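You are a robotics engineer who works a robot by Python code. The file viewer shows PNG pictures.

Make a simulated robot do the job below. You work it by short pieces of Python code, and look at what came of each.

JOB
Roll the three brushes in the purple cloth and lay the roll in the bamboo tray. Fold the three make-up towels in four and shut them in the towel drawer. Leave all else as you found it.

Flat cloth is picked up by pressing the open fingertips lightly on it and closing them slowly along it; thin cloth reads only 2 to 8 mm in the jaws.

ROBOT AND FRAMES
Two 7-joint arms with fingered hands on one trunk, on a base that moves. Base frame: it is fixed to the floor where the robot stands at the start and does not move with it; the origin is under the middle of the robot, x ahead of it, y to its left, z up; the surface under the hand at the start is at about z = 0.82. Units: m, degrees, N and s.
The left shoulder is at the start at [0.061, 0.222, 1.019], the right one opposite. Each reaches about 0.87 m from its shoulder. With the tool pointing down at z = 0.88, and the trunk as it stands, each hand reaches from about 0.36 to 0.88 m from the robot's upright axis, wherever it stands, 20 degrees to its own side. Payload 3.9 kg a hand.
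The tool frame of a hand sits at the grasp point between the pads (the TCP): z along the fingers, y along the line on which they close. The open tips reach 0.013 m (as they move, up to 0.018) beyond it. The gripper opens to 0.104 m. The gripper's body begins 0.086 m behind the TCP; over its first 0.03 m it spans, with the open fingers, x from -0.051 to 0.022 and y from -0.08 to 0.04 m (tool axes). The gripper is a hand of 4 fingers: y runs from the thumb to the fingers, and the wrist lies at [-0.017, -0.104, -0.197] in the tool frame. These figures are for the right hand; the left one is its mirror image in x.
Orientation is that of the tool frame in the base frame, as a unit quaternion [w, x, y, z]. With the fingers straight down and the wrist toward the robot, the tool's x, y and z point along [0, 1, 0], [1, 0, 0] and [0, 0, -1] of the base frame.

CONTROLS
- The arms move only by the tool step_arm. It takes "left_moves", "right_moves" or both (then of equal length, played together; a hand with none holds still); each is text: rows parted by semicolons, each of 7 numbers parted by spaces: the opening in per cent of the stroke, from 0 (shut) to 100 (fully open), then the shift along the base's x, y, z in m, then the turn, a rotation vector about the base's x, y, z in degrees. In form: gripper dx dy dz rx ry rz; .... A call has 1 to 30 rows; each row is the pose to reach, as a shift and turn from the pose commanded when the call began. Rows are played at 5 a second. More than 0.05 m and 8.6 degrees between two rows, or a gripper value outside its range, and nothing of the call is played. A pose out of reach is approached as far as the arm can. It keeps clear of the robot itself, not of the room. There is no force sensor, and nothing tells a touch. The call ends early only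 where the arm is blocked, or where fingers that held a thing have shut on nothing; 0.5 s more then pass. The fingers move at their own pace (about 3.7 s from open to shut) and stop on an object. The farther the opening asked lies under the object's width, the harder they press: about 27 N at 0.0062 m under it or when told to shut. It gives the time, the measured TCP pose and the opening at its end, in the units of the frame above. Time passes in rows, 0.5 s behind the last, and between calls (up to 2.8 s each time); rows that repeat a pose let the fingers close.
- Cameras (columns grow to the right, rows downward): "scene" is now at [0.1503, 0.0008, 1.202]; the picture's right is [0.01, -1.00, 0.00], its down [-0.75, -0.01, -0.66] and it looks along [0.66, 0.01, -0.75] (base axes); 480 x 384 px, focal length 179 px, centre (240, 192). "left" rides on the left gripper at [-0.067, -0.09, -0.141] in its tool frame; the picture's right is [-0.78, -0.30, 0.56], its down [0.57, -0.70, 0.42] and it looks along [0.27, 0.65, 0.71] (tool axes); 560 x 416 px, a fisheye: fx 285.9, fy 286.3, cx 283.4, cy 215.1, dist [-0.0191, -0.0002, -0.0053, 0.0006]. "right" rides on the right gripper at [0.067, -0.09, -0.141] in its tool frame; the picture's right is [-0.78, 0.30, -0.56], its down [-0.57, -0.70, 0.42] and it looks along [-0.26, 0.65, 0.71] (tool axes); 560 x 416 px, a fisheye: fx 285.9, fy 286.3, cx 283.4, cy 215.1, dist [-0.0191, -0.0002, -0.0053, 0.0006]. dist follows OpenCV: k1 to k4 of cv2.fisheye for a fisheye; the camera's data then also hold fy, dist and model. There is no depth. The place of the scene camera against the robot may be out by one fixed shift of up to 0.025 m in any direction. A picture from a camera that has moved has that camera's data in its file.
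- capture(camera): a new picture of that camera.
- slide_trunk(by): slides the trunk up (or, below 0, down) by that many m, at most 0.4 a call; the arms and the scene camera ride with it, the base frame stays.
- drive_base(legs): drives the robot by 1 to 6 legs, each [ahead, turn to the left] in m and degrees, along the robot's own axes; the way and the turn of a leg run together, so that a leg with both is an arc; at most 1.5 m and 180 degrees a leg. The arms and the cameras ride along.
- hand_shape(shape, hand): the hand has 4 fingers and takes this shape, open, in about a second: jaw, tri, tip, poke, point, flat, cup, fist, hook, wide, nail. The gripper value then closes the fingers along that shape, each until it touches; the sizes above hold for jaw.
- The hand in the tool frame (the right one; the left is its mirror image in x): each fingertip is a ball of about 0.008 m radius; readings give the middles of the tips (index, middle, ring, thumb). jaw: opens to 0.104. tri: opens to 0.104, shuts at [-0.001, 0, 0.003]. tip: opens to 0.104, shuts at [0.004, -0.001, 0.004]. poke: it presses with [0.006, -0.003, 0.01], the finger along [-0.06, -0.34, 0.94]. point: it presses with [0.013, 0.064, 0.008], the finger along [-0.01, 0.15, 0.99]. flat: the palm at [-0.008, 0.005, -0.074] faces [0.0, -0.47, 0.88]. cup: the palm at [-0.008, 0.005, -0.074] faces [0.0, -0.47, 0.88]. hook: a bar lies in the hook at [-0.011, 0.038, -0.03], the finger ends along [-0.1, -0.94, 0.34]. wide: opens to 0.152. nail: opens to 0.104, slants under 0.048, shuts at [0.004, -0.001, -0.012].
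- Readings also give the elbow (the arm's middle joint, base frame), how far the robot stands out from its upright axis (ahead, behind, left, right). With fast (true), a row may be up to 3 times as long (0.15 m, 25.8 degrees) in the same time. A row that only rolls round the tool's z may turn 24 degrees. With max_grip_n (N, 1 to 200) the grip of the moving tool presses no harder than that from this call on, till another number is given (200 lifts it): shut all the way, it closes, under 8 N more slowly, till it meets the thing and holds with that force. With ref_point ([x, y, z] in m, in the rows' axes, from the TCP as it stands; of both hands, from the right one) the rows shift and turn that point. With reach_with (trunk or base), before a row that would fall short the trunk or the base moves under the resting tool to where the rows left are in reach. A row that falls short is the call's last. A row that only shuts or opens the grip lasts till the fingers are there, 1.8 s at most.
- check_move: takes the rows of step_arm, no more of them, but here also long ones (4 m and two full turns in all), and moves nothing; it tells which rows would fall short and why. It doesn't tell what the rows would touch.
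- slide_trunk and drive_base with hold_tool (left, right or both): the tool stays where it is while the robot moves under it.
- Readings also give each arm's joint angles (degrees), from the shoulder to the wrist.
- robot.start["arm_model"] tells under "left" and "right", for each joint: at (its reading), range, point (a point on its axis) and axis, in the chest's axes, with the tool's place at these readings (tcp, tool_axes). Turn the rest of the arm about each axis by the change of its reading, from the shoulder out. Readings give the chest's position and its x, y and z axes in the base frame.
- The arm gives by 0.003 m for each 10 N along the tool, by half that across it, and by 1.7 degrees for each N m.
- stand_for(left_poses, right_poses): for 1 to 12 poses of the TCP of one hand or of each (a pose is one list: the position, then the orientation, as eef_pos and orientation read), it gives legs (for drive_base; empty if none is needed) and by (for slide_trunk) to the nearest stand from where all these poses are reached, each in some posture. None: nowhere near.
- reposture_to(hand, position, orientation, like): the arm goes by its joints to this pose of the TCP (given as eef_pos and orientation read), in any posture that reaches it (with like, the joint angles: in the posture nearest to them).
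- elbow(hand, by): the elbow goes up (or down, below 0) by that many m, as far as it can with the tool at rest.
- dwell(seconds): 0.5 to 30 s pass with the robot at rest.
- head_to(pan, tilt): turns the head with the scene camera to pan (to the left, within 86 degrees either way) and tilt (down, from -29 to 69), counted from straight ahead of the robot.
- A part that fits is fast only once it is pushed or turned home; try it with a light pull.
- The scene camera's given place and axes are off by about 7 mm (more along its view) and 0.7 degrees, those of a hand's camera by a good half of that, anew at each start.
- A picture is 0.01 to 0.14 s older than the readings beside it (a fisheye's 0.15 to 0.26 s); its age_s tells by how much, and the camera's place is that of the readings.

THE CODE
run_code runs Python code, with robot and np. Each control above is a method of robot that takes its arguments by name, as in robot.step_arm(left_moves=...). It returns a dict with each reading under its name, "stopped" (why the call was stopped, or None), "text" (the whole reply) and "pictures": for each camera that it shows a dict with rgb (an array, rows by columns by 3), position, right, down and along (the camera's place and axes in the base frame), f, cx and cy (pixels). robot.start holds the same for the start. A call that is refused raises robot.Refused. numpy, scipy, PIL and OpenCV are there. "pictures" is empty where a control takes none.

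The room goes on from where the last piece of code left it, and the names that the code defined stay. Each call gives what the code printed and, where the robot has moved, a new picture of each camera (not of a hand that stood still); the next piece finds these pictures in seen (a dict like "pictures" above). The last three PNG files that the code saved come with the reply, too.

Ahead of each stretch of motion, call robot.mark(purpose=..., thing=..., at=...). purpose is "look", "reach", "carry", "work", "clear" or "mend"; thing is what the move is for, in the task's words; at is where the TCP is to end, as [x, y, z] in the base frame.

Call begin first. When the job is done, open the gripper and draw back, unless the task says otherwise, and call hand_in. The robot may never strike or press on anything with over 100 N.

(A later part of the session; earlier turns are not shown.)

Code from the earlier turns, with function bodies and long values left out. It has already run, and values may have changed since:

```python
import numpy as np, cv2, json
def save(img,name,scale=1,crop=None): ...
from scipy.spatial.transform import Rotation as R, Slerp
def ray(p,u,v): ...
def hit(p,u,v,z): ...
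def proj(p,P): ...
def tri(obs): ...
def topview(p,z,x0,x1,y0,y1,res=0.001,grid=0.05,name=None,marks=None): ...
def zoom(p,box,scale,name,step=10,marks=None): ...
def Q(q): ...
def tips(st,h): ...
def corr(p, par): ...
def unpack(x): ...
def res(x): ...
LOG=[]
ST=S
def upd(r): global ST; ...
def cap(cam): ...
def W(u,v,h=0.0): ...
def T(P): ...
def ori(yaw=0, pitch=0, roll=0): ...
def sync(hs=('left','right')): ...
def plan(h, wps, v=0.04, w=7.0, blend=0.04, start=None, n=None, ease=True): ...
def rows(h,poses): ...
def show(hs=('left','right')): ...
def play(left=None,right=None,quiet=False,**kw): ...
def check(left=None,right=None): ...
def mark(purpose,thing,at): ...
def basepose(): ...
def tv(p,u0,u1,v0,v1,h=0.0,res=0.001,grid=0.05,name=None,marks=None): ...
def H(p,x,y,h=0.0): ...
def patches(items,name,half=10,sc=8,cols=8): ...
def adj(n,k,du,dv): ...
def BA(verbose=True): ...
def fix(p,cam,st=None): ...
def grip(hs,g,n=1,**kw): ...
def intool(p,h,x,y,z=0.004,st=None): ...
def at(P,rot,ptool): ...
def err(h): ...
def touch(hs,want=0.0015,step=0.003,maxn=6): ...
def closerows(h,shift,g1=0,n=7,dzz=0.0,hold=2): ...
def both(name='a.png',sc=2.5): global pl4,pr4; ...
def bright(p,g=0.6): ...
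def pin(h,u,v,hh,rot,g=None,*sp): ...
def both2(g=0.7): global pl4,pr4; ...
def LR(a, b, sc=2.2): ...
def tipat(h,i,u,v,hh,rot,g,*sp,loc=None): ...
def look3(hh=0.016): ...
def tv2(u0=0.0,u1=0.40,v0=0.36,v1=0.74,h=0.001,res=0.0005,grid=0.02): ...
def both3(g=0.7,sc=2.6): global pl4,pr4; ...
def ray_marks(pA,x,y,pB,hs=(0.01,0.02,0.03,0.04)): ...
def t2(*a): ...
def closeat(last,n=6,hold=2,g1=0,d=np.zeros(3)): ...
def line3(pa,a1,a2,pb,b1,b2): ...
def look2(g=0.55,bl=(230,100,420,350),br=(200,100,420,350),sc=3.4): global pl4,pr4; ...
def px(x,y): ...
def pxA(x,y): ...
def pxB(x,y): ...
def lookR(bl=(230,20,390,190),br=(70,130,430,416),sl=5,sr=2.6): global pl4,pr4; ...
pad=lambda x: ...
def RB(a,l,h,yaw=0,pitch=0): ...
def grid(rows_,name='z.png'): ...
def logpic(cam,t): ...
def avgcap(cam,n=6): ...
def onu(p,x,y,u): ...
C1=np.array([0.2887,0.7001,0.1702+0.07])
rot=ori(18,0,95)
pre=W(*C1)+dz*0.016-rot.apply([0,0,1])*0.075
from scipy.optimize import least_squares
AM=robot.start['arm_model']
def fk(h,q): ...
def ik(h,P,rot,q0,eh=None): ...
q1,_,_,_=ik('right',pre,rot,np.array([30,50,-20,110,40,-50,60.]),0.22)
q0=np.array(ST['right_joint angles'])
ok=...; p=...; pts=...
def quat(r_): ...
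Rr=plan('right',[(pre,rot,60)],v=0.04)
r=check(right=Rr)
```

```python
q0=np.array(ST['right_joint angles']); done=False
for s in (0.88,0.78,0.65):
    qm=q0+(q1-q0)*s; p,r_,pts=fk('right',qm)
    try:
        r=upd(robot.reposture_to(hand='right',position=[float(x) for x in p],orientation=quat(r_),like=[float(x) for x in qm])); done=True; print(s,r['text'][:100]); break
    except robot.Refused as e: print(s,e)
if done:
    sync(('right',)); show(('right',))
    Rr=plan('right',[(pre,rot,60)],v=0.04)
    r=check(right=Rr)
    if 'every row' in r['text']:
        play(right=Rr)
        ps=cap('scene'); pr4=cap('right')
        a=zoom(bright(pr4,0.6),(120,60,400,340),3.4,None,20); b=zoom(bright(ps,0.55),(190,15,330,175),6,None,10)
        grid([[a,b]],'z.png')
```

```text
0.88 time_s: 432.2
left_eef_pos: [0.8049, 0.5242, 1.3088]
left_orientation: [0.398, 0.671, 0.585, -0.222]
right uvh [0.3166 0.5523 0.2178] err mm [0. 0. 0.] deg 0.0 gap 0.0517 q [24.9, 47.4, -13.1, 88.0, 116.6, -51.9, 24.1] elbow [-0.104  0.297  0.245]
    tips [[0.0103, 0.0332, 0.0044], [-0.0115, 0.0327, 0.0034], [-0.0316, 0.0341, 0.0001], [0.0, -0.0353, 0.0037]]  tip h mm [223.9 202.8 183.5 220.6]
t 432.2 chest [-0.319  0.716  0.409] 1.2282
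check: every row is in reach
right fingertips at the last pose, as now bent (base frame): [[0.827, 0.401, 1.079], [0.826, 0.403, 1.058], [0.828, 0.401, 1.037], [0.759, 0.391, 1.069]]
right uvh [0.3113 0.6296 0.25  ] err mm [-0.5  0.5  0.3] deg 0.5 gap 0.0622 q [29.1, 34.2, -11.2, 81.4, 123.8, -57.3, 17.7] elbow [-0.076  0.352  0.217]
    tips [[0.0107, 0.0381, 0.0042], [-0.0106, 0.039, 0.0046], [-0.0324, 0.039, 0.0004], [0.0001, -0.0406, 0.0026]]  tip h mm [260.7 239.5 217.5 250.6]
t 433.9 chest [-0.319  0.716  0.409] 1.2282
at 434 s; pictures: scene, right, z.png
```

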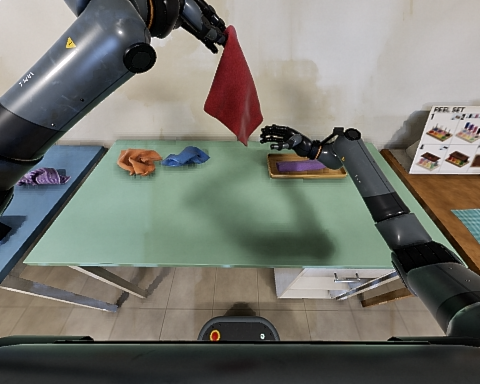

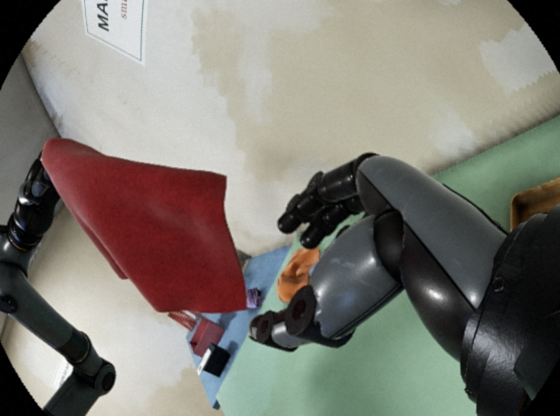

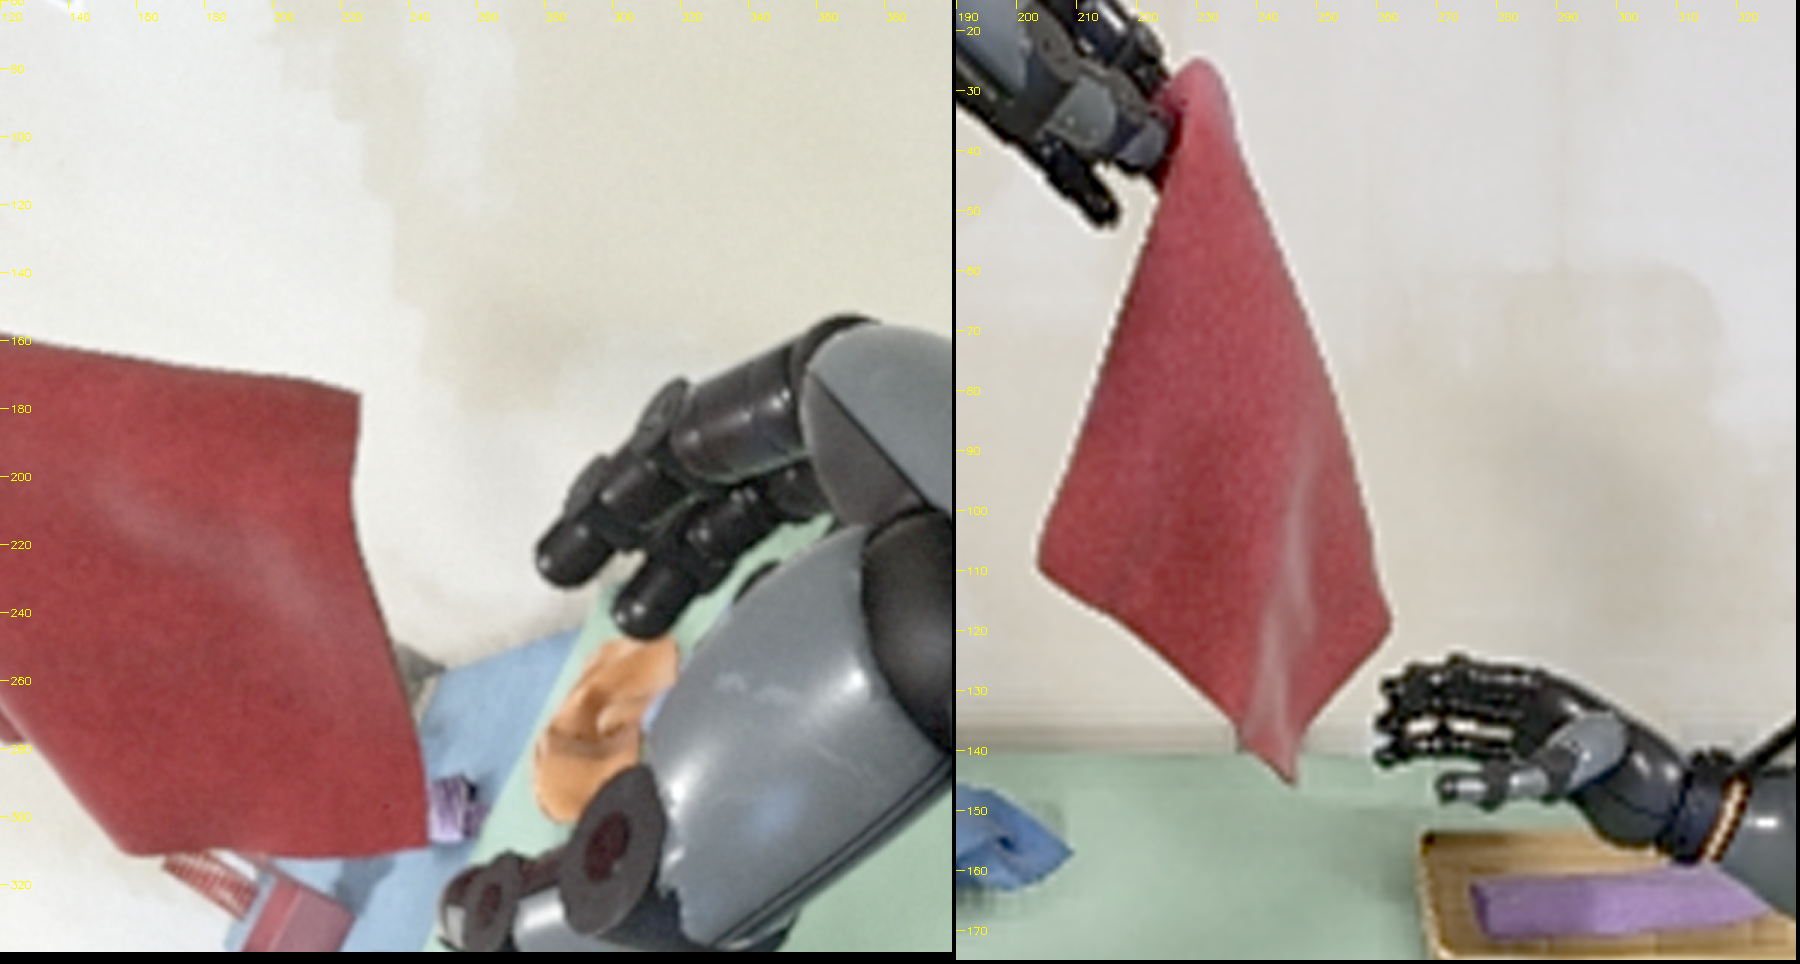

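```python
prB=[x for x in LOG if x[0]=='right'][-2][1]
X=t2((ps,246.3,145.3),(pr4,246,309)); print(X)
print('rk',t2((ps,262.5,118),(pr4,226,176)))
print('lk',t2((ps,203.5,109),(pr4,158,311)))
print('lk2',t2((ps,203.5,109),(pr4,124,278)))
print('tips',T(tips(ST,'right')).round(4))
print('proj tips scene',[np.round(proj(ps,t),1) for t in tips(ST,'right')])
print('proj tips right',[np.round(proj(pr4,t),1) for t in tips(ST,'right')])
prC=fix(seen['right'],'right') if False else None
```

```text
(array([0.2823, 0.6997, 0.2407]), array([[-0.1, -0.4],
       [ 0.7,  1.3]]))
rk (array([0.3481, 0.6486, 0.3046]), array([[ 0.9, -3.3],
       [ 6.2, 12.1]]))
lk (array([0.2466, 0.8096, 0.3337]), array([[  1.5,  13.6],
       [-15.3, -22.7]]))
lk2 (array([0.2466, 0.8092, 0.3637]), array([[-0.1,  2.2],
       [-2.1, -3.6]]))
tips [[0.3466 0.6444 0.2607]
 [0.3466 0.6467 0.2395]
 [0.3472 0.6444 0.2175]
 [0.2718 0.6196 0.2506]]
proj tips scene [array([263.3, 128. ]), array([261.9, 133.8]), array([261.9, 139.4]), array([272.8, 144.6])]
proj tips right [array([284.9, 221.8]), array([307.4, 237.6]), array([332.4, 251.4]), array([259.7, 329.9])]
at 434 s; pictures: none, as the robot has not moved
```

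```python
P=W(0.289,0.701,0.262)-rot.apply([0,0,0.001])
Rr=plan('right',[(P,rot,50)],v=0.03)
Rr+=closeat(Rr[-1],n=7,hold=2)
mark('reach','corner of the red make-up towel',P)
play(right=Rr,max_grip_n=20)
ps=cap('scene'); pr4=cap('right')
a=zoom(bright(pr4,0.6),(160,120,400,360),4,None,20); b=zoom(bright(ps,0.55),(190,15,330,175),6,None,10)
grid([[a,b]],'z.png')
```

```text
right uvh [0.2891 0.7003 0.2617] err mm [-0.2  0.2 -0.2] deg 0.7 gap 0.0082 q [28.2, 33.5, -18.3, 92.1, 119.6, -45.7, 23.6] elbow [-0.079  0.357  0.21 ]
    tips [[0.0085, 0.0124, 0.0034], [-0.0115, 0.0098, 0.0023], [-0.0301, 0.0079, -0.0004], [-0.0009, -0.0036, 0.0005]]  tip h mm [270.3 250.3 231.6 260.9]
t 439.2 chest [-0.319  0.716  0.409] 1.2282
at 441 s; pictures: scene, right, z.png
```

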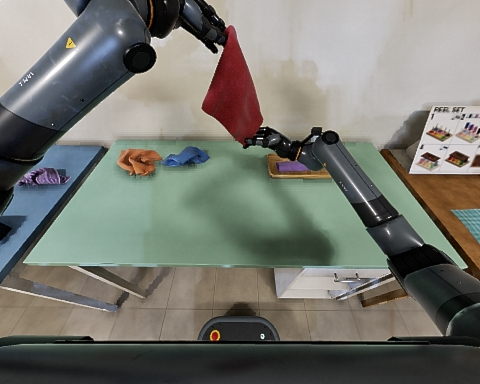

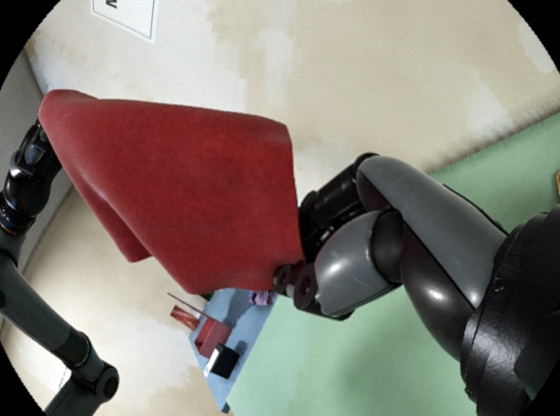

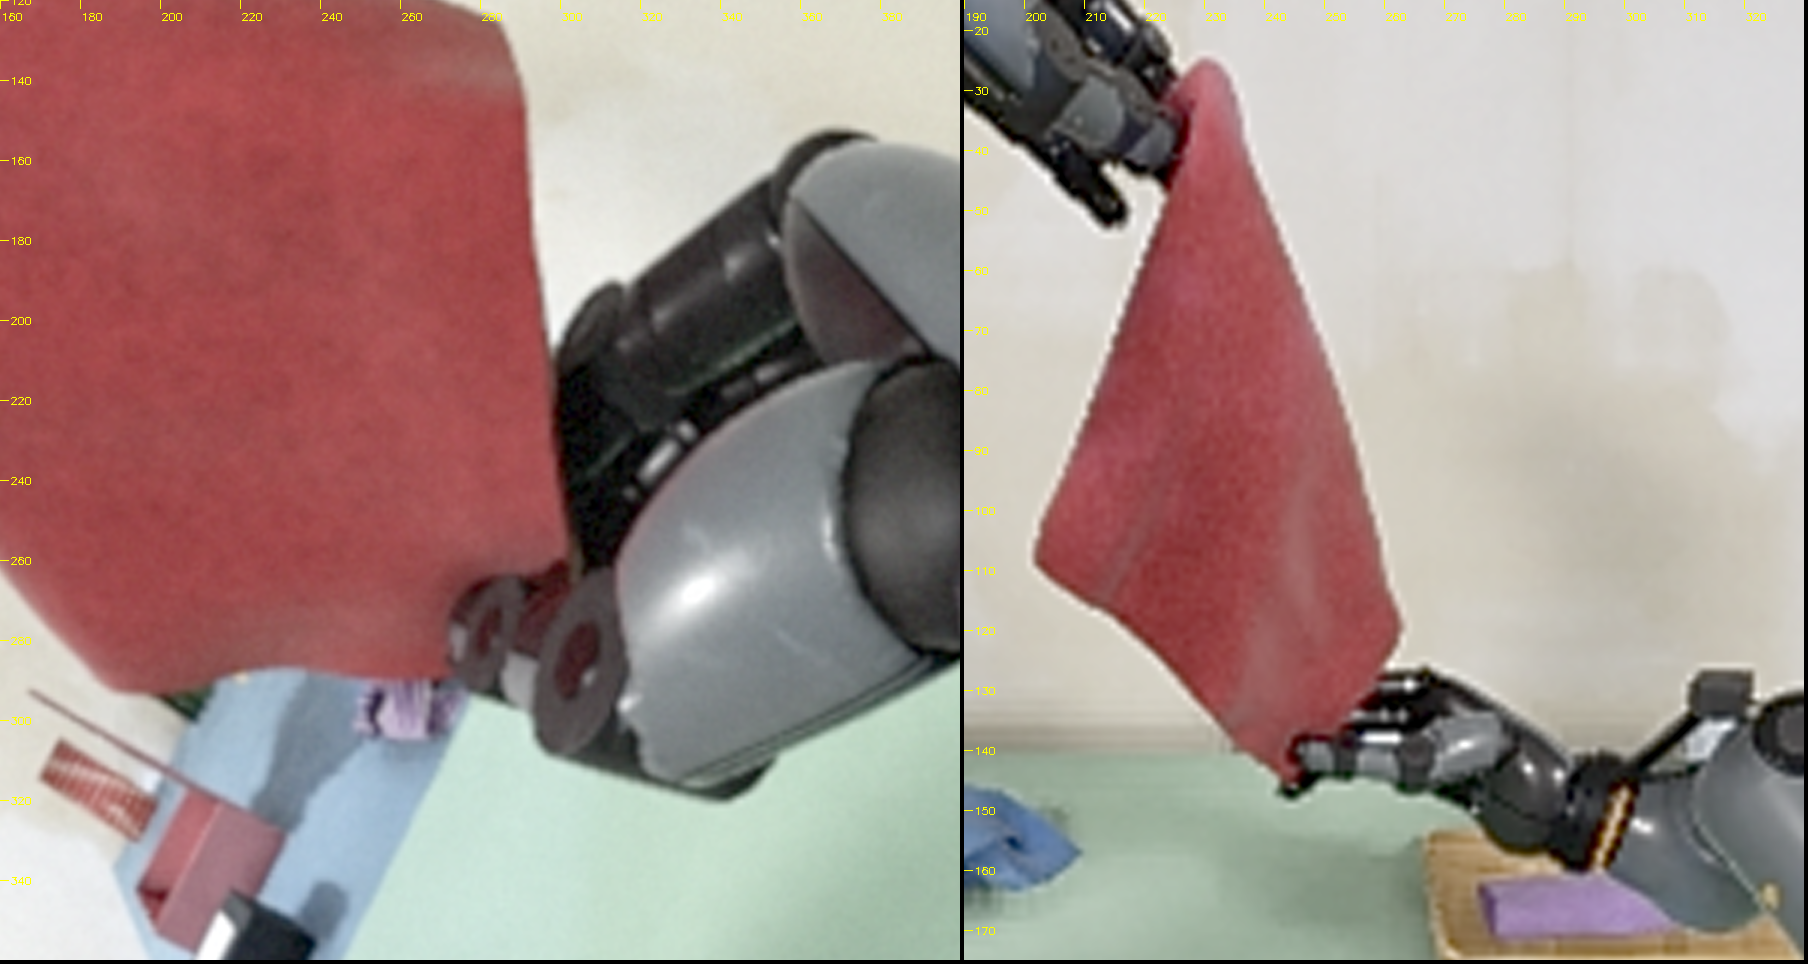

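```python
Rr=plan('right',[(W(0.30,0.655,0.38),ori(10,8,62),0),(W(0.30,0.68,0.47),ori(5,18,32),0)],v=0.03,n=14)
L=plan('left',[(W(0.30,0.865,0.43),ori(-8,15,-60),0),(W(0.30,0.875,0.37),ori(-5,8,-70),0)],v=0.03,n=14)
L2=plan('left',[(W(0.30,0.885,0.35),ori(-5,6,-74),40,0.01),(W(0.29,0.93,0.27),ori(-5,0,-85),60)],start=L[-1],v=0.03)
print([round(np.linalg.norm(a[0]-b[0]),3) for a,b in zip(L,Rr)])
r=check(left=L+L2,right=Rr)
if 'every row' in r['text']:
    mark('work','red make-up towel',Rr[-1][0])
    play(left=L+L2,right=Rr)
    ps=cap('scene'); pl4=cap('left'); pr4=cap('right')
    a=zoom(bright(pl4,0.7),(200,0,560,416),2.3,None,20); b=zoom(bright(ps,0.55),(170,15,330,190),5.5,None,10)
    grid([[a,b]],'z.png')
```

```text
[np.float64(0.229), np.float64(0.216), np.float64(0.201), np.float64(0.191), np.float64(0.186), np.float64(0.187), np.float64(0.193), np.float64(0.198), np.float64(0.2), np.float64(0.201), np.float64(0.204), np.float64(0.21), np.float64(0.216), np.float64(0.219)]
check: every row is in reach
left fingertips at the last pose, as now bent (base frame): [[0.834, 0.686, 1.098], [0.834, 0.689, 1.079], [0.829, 0.695, 1.06], [0.819, 0.694, 1.092]]
right fingertips at the last pose, as now bent (base frame): [[0.805, 0.451, 1.293], [0.801, 0.435, 1.284], [0.795, 0.419, 1.275], [0.788, 0.446, 1.288]]
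left uvh [0.2894 0.9304 0.2703] err mm [-0.6  0.4  0.3] deg 0.2 gap 0.0594 q [16.4, 46.0, 0.8, 95.7, 117.1, -54.4, 25.5] elbow [-0.146  1.143  0.227]
    tips [[-0.0098, 0.0382, 0.0041], [0.011, 0.0379, 0.004], [0.0331, 0.0385, -0.0003], [0.0001, -0.0394, 0.0032]]  tip h mm [279.6 258.9 237.2 270. ]
right uvh [0.3003 0.6802 0.47  ] err mm [0.3 0.2 0. ] deg 0.5 gap 0.0063 q [71.4, 62.6, -42.7, 118.6, 56.1, -66.6, 86.8] elbow [-0.013  0.302  0.432]
    tips [[0.0081, 0.0124, 0.0045], [-0.0107, 0.0106, 0.0026], [-0.0302, 0.0061, -0.0001], [-0.001, -0.0034, -0.0003]]  tip h mm [474.  465.  455.5 468.8]
t 449.7 chest [-0.319  0.716  0.408] 1.2274
at 452 s; pictures: scene, right, left, z.png
```

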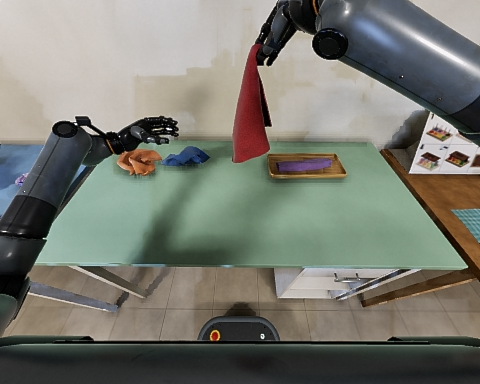

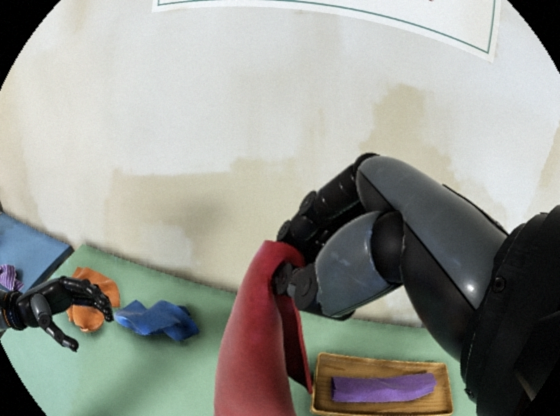

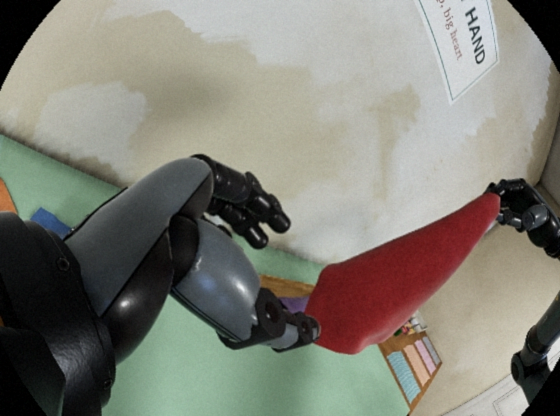

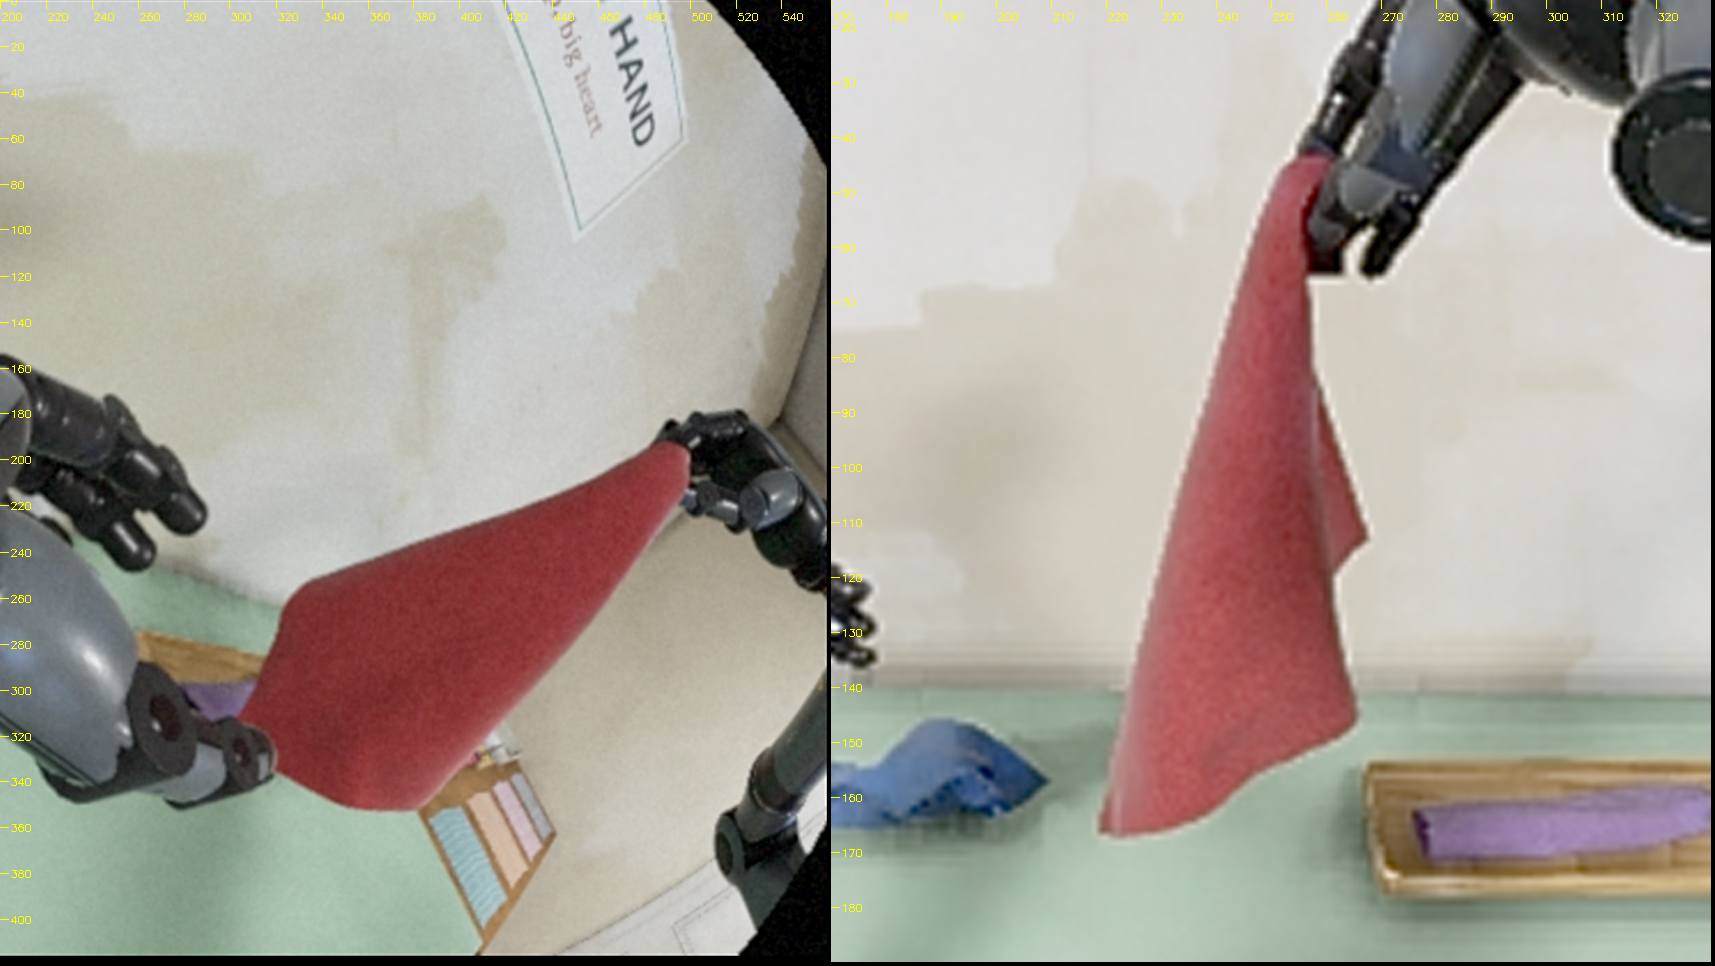

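```python
a=zoom(bright(pr4,0.5),(200,220,360,416),5,None,10); b=zoom(bright(pl4,0.5),(280,170,520,370),4,None,20)
grid([[a,b]],'z.png')
print(t2((ps,267.3,113),(pr4,312,395)))
print(t2((ps,219,166),(pl4,300,318)))
print(t2((ps,265,146),(pl4,383,352)))
print([np.round(proj(ps,t),1) for t in tips(ST,'right')])
```

```text
(array([0.2744, 0.6418, 0.3467]), array([[ 2.4, -0.1],
       [-6.7, -1.5]]))
(array([0.2917, 0.7878, 0.1686]), array([[ 1.1, -5.8],
       [-6.6, 15.3]]))
(array([0.2423, 0.6513, 0.235 ]), array([[ -2.5,   8.6],
       [  8.9, -15. ]]))
[array([254.8,  47.9]), array([261.9,  53.2]), array([269.3,  58.8]), array([258.9,  52.9])]
at 452 s; pictures: z.png
```

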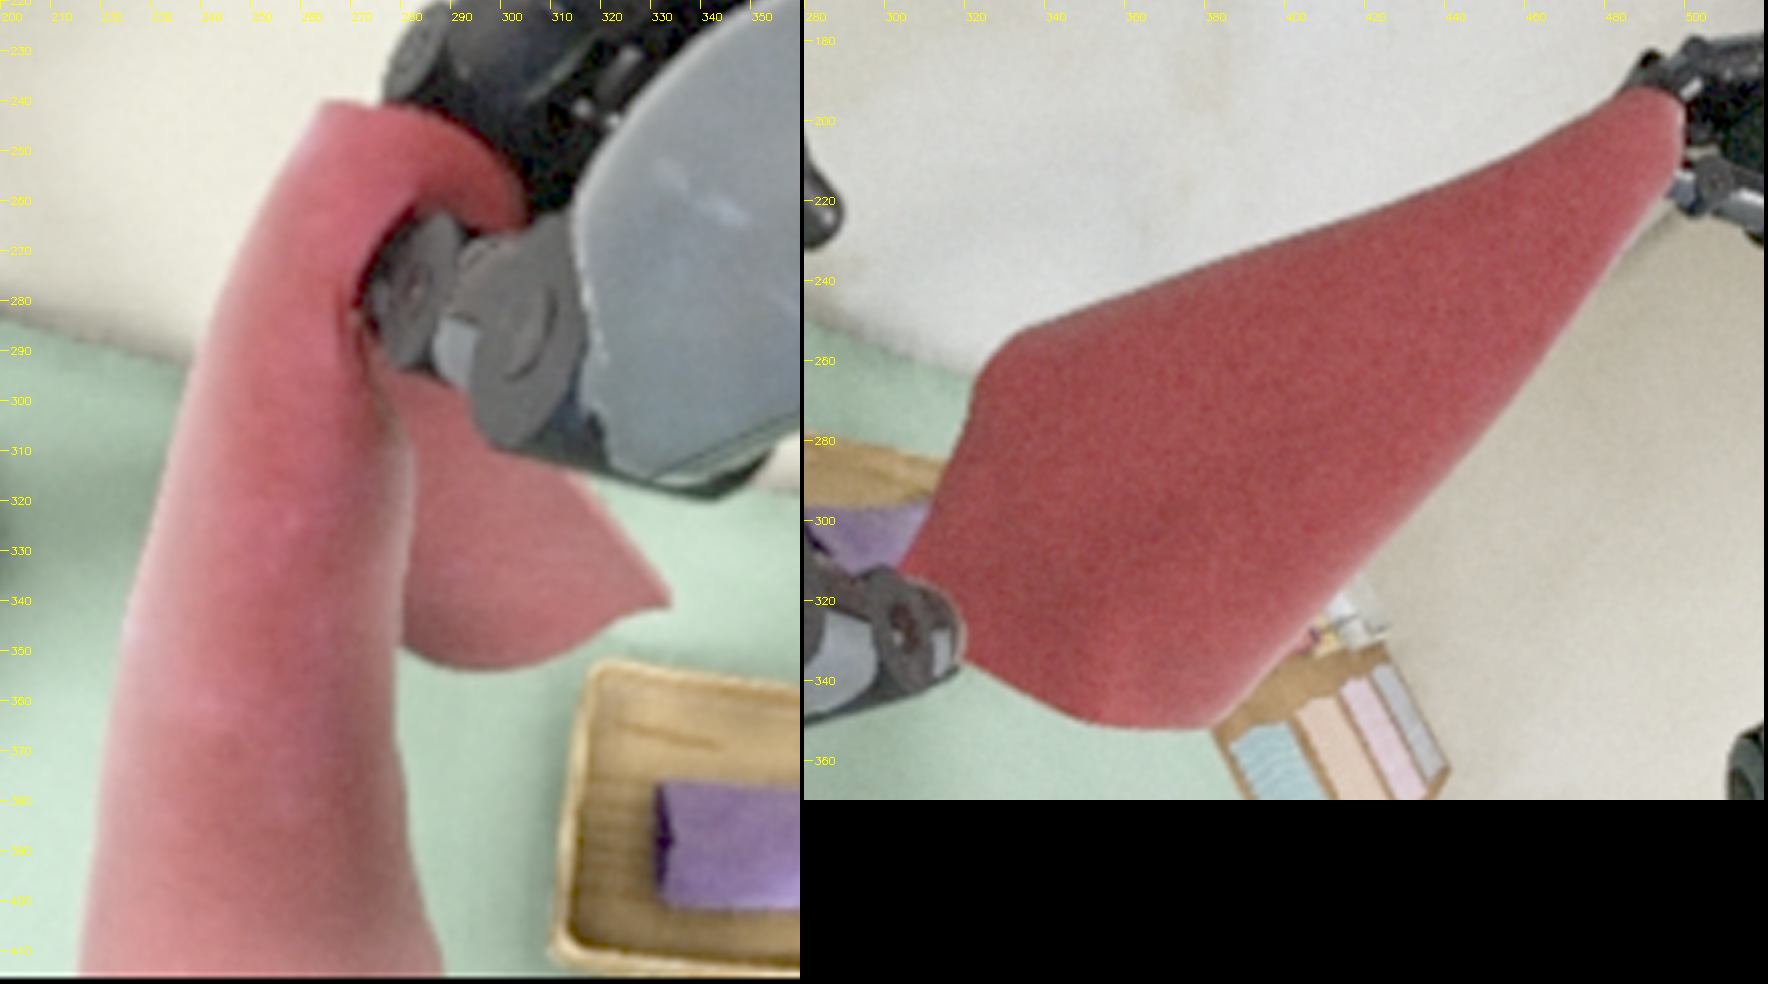

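```python
ps=cap('scene'); pl4=cap('left'); pr4=cap('right')
a=zoom(bright(pr4,0.5),(200,220,360,416),4,None,10); b=zoom(bright(pl4,0.5),(280,170,520,370),3,None,20); c=zoom(bright(ps,0.55),(200,35,300,180),5.5,None,10)
grid([[a,b,c]],'z.png'); print(ST['time_s'])
```

```text
449.7
at 456 s; pictures: z.png
```

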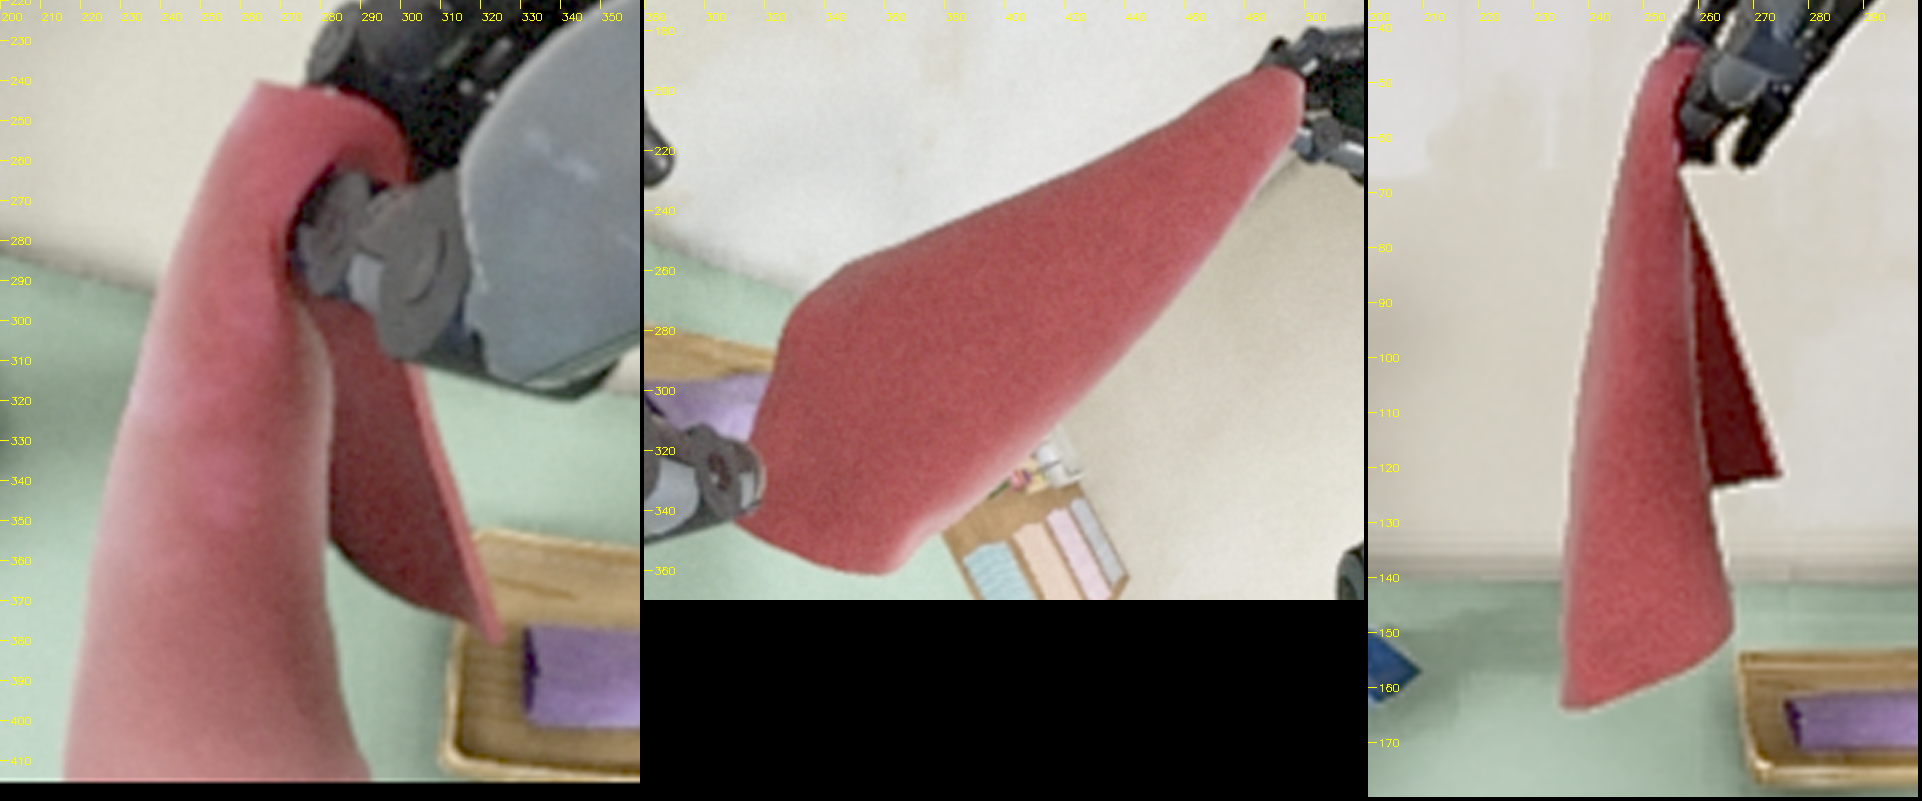

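```python
ps=cap('scene'); pl4=cap('left'); pr4=cap('right')
a=zoom(bright(pr4,0.5),(200,220,360,416),4,None,10); b=zoom(bright(pl4,0.5),(280,170,520,370),3,None,20); c=zoom(bright(ps,0.55),(200,35,300,180),5.5,None,10)
grid([[a,b,c]],'z.png'); print(t2((ps,275,121),(pr4,325,380)))
```

```text
(array([0.3138, 0.6172, 0.3028]), array([[-0.2,  0. ],
       [ 0.5,  0.1]]))
at 459 s; pictures: z.png
```

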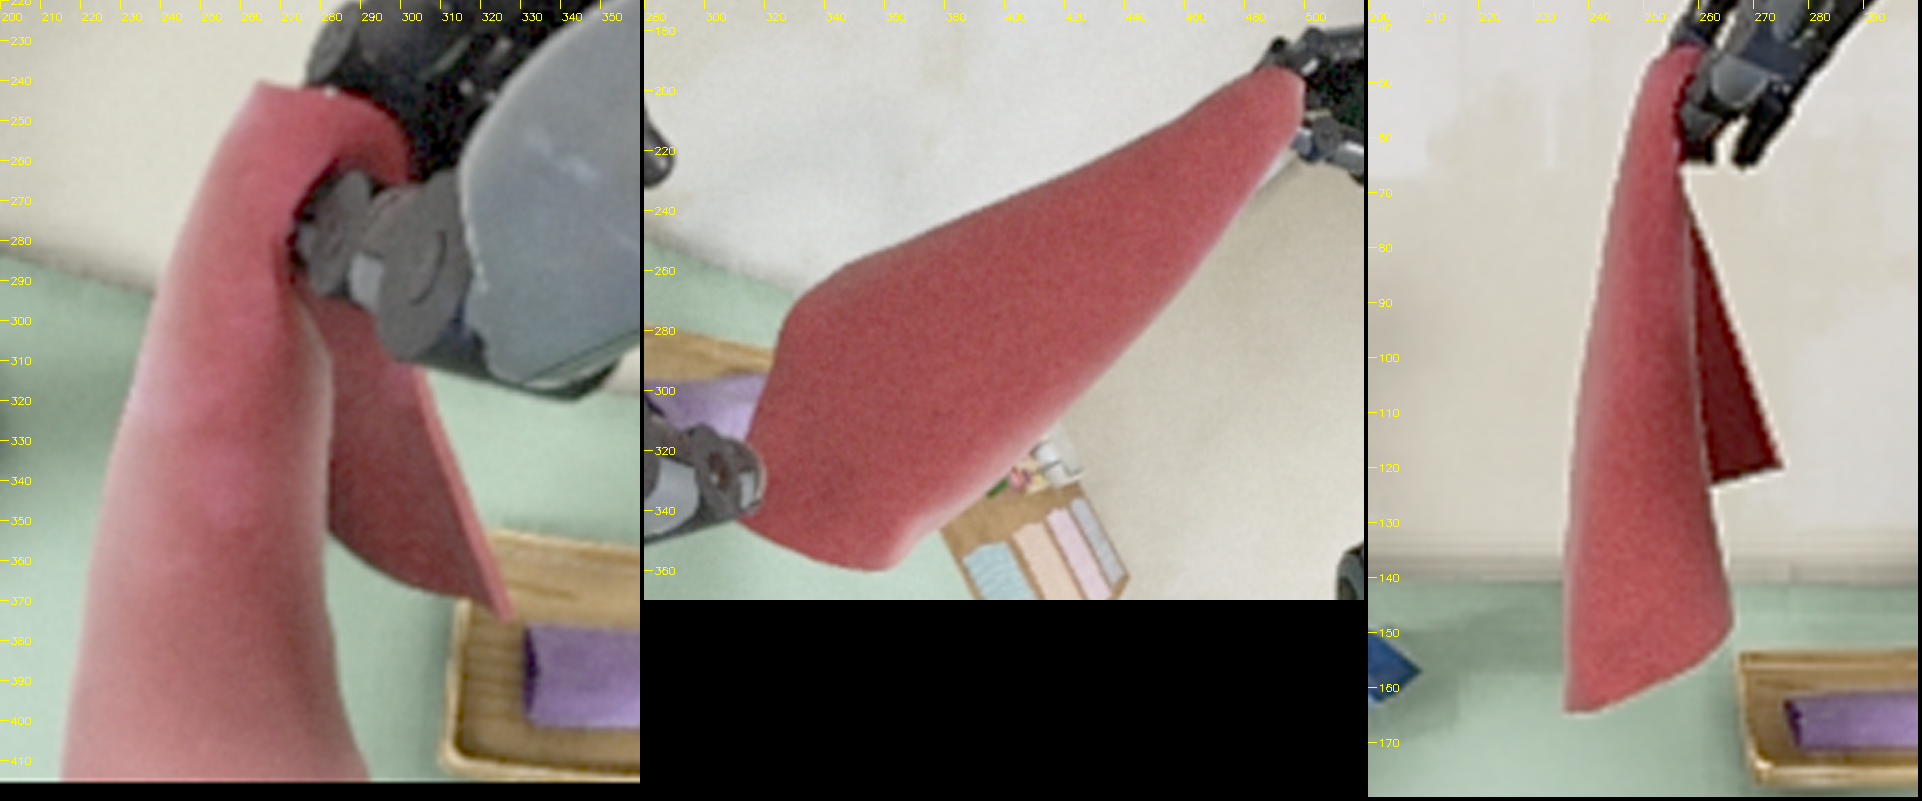

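```python
q0=np.array(ST['right_joint angles'])
for (P,o) in [((0.30,0.66,0.45),(45,0,-60)),((0.32,0.66,0.42),(30,0,-60)),((0.32,0.66,0.42),(45,0,-80)),((0.32,0.62,0.42),(15,0,-50)),((0.32,0.62,0.42),(0,0,-45)),((0.34,0.66,0.42),(70,0,-85))]:
    q,a,b,e=ik('right',W(*P),ori(*o),q0); print(P,o,q.round(0),round(a,4),round(b,1),e.round(3))
    r=robot.check_move(right_moves=rows('right',plan('right',[(W(*P),ori(*o),0)],v=0.03))); print('   ',r['text'][:160].split('\n')[0])
```

```text
(0.3, 0.66, 0.45) (45, 0, -60) [ 97.  55. -75. 118.  40. -86.  20.] 0.0 0.0 [0.017 0.366 0.514]
    every row is in reach
(0.32, 0.66, 0.42) (30, 0, -60) [100.  45. -82. 106.  40. -96.  30.] 0.0 0.0 [0.039 0.415 0.513]
    every row is in reach
(0.32, 0.66, 0.42) (45, 0, -80) [ 98.  51. -90. 116.  17. -88.  22.] 0.0 0.0 [0.029 0.383 0.504]
    every row is in reach
(0.32, 0.62, 0.42) (15, 0, -50) [  99.   45.  -78.  100.   48. -103.   37.] 0.0 0.0 [0.038 0.411 0.51 ]
    every row is in reach
(0.32, 0.62, 0.42) (0, 0, -45) [ 101.   39.  -77.   89.   53. -111.   45.] 0.0 0.0 [0.047 0.444 0.51 ]
    every row is in reach
(0.34, 0.66, 0.42) (70, 0, -85) [ 83.  65. -82. 120.  -1. -55.  14.] 0.0 0.0 [-0.011  0.307  0.46 ]
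    every row is in reach
at 459 s; pictures: scene
```

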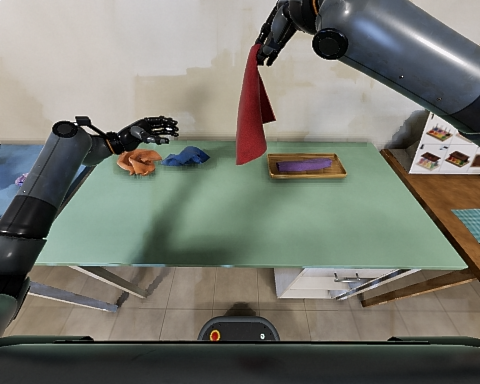

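```python
Rr=plan('right',[(W(0.32,0.67,0.45),ori(32,0,-68),0)],v=0.03,w=7)
mark('work','red make-up towel',Rr[-1][0])
play(right=Rr)
```

```text
right uvh [0.3198 0.6702 0.4494] err mm [-0.2  0.2 -0.6] deg 0.3 gap 0.0065 q [104.3, 43.3, -85.2, 105.4, 37.0, -96.4, 26.3] elbow [0.037 0.428 0.53 ]
    tips [[0.0081, 0.0124, 0.0045], [-0.0107, 0.0106, 0.0026], [-0.0302, 0.0061, -0.0001], [-0.001, -0.0034, -0.0003]]  tip h mm [440.3 458.4 477.5 450.4]
t 462.9 chest [-0.319  0.716  0.409] 1.2279
at 463 s; pictures: scene, right
```

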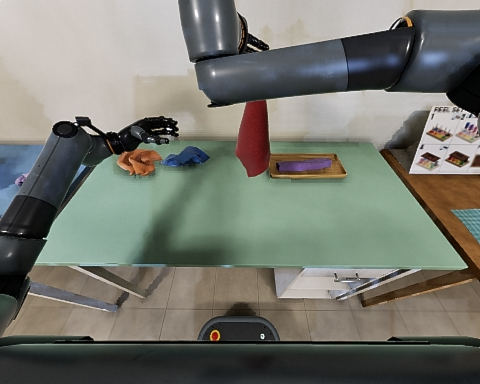

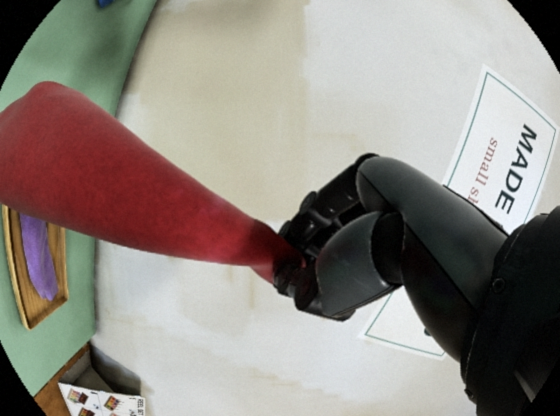

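```python
ps=cap('scene'); pl4=cap('left'); pr4=cap('right')
a=zoom(bright(pr4,0.6),(100,120,560,416),2,None,20); b=zoom(bright(pl4,0.55),(260,130,540,400),3,None,20); c=zoom(bright(ps,0.55),(190,35,310,190),5.5,None,10)
grid([[b,c],[a]],'z.png')
```

```text
at 467 s; pictures: z.png
```

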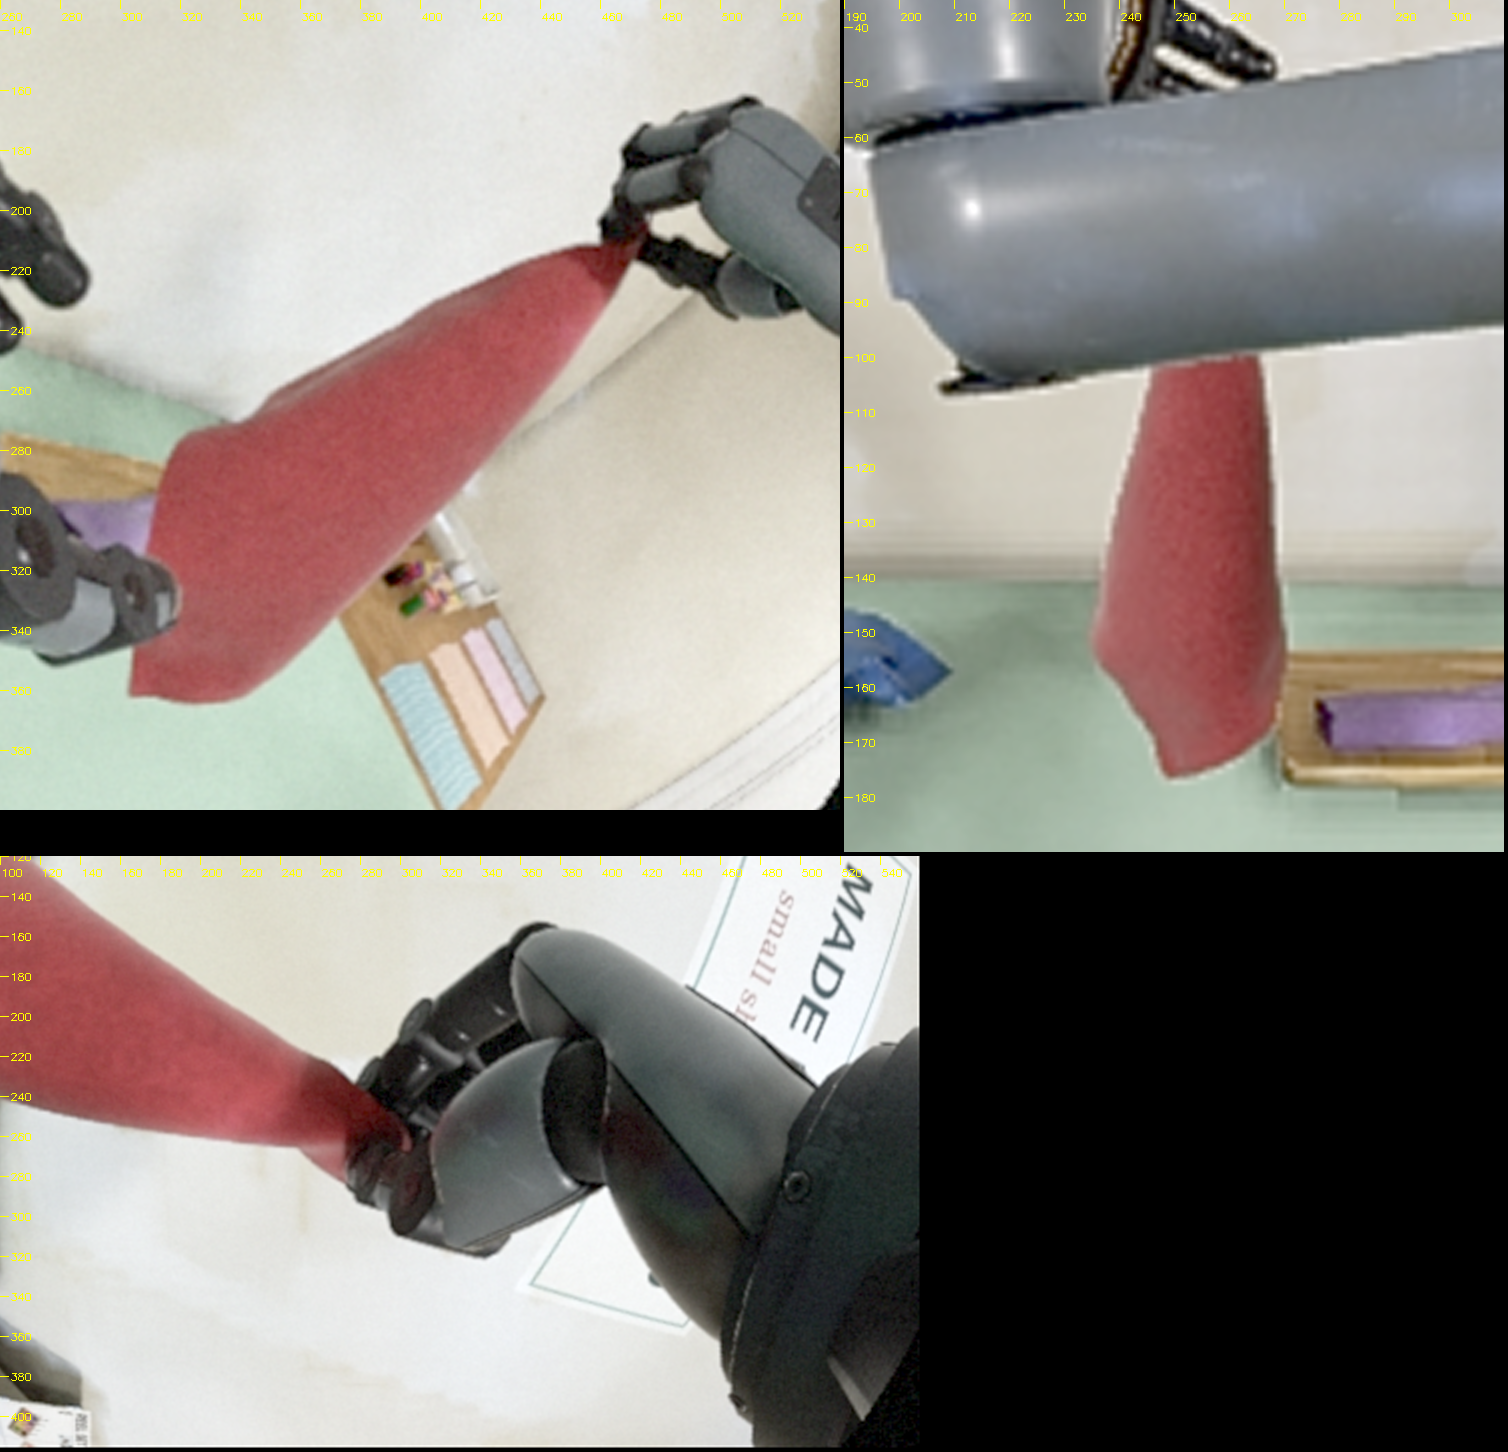

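```python
for (P,o) in [((0.24,0.70,0.45),(135,0,-68)),((0.22,0.70,0.45),(150,0,-68)),((0.22,0.70,0.45),(165,0,-68)),((0.22,0.70,0.45),(150,0,-45))]:
    q,a,b,e=ik('right',W(*P),ori(*o),np.array(ST['right_joint angles'])); print(P,o,q.round(0),round(a,4),round(b,1),e.round(3))
    r=robot.check_move(right_moves=rows('right',plan('right',[(W(*P),ori(*o),0)],v=0.03))); print('   ',r['text'][:200].split('\n')[0])
Rr=plan('right',[(W(0.24,0.70,0.45),ori(145,0,-66),0)],v=0.03,w=6)
r=check(right=Rr)
if 'every row' in r['text']:
    mark('work','red make-up towel',Rr[-1][0])
    play(right=Rr)
```

```text
(0.24, 0.7, 0.45) (135, 0, -68) [ 47.  28.  -1. 115.  94. -83. -93.] 0.0 0.0 [-0.005  0.393  0.265]
    every row is in reach
(0.22, 0.7, 0.45) (150, 0, -68) [  50.   21.    5.  107.  103.  -97. -101.] 0.0 0.0 [0.009 0.427 0.267]
    every row is in reach
(0.22, 0.7, 0.45) (165, 0, -68) [  57.   19.    7.   93.  111. -109. -109.] 0.0 0.0 [0.028 0.449 0.294]
    every row is in reach
(0.22, 0.7, 0.45) (150, 0, -45) [  64.   29.   -6.   96.  108. -105.  -87.] 0.0 0.0 [0.039 0.415 0.344]
    every row is in reach
check: every row is in reach
right fingertips at the last pose, as now bent (base frame): [[0.727, 0.484, 1.26], [0.734, 0.488, 1.278], [0.74, 0.488, 1.297], [0.738, 0.474, 1.27]]
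right uvh [0.2402 0.6999 0.4502] err mm [ 0.2 -0.1  0.2] deg 0.6 gap 0.0059 q [72.5, 68.9, -41.6, 102.2, 147.9, -59.1, -121.9] elbow [-0.034  0.283  0.45 ]
    tips [[0.0078, 0.0144, 0.0048], [-0.0109, 0.0116, 0.0033], [-0.0302, 0.0061, -0.0001], [0.0, 0.0003, -0.0011]]  tip h mm [441.3 459.  477.9 450.6]
t 471.6 chest [-0.319  0.716  0.409] 1.2277
at 472 s; pictures: scene, right
```

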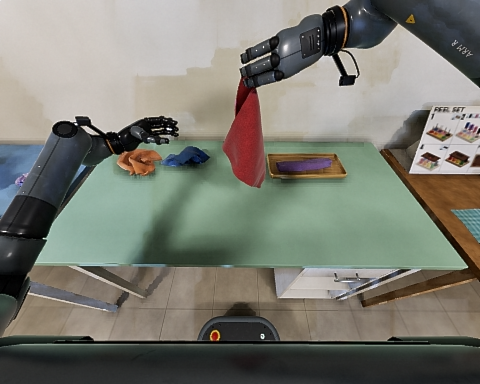

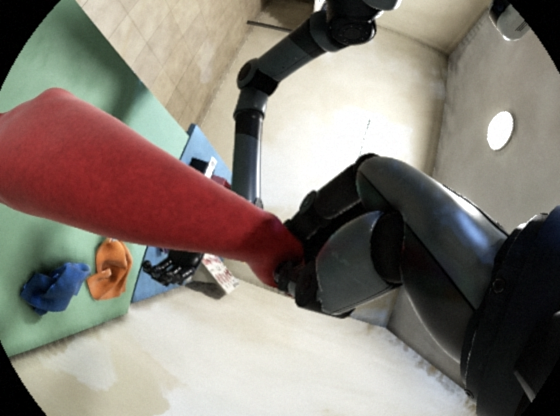

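```python
def look3(bl=(260,130,540,400),bs=(190,35,310,200),br=(0,100,400,416),g=0.55):
    global ps,pl4,pr4
    ps=cap('scene'); pl4=cap('left'); pr4=cap('right')
    b=zoom(bright(pl4,g),bl,800/(bl[3]-bl[1]),None,20); c=zoom(bright(ps,g),bs,800/(bs[3]-bs[1]),None,10); a=zoom(bright(pr4,g),br,650/(br[3]-br[1]),None,20)
    grid([[b,c],[a]],'z.png')
look3()
```

```text
at 473 s; pictures: z.png
```

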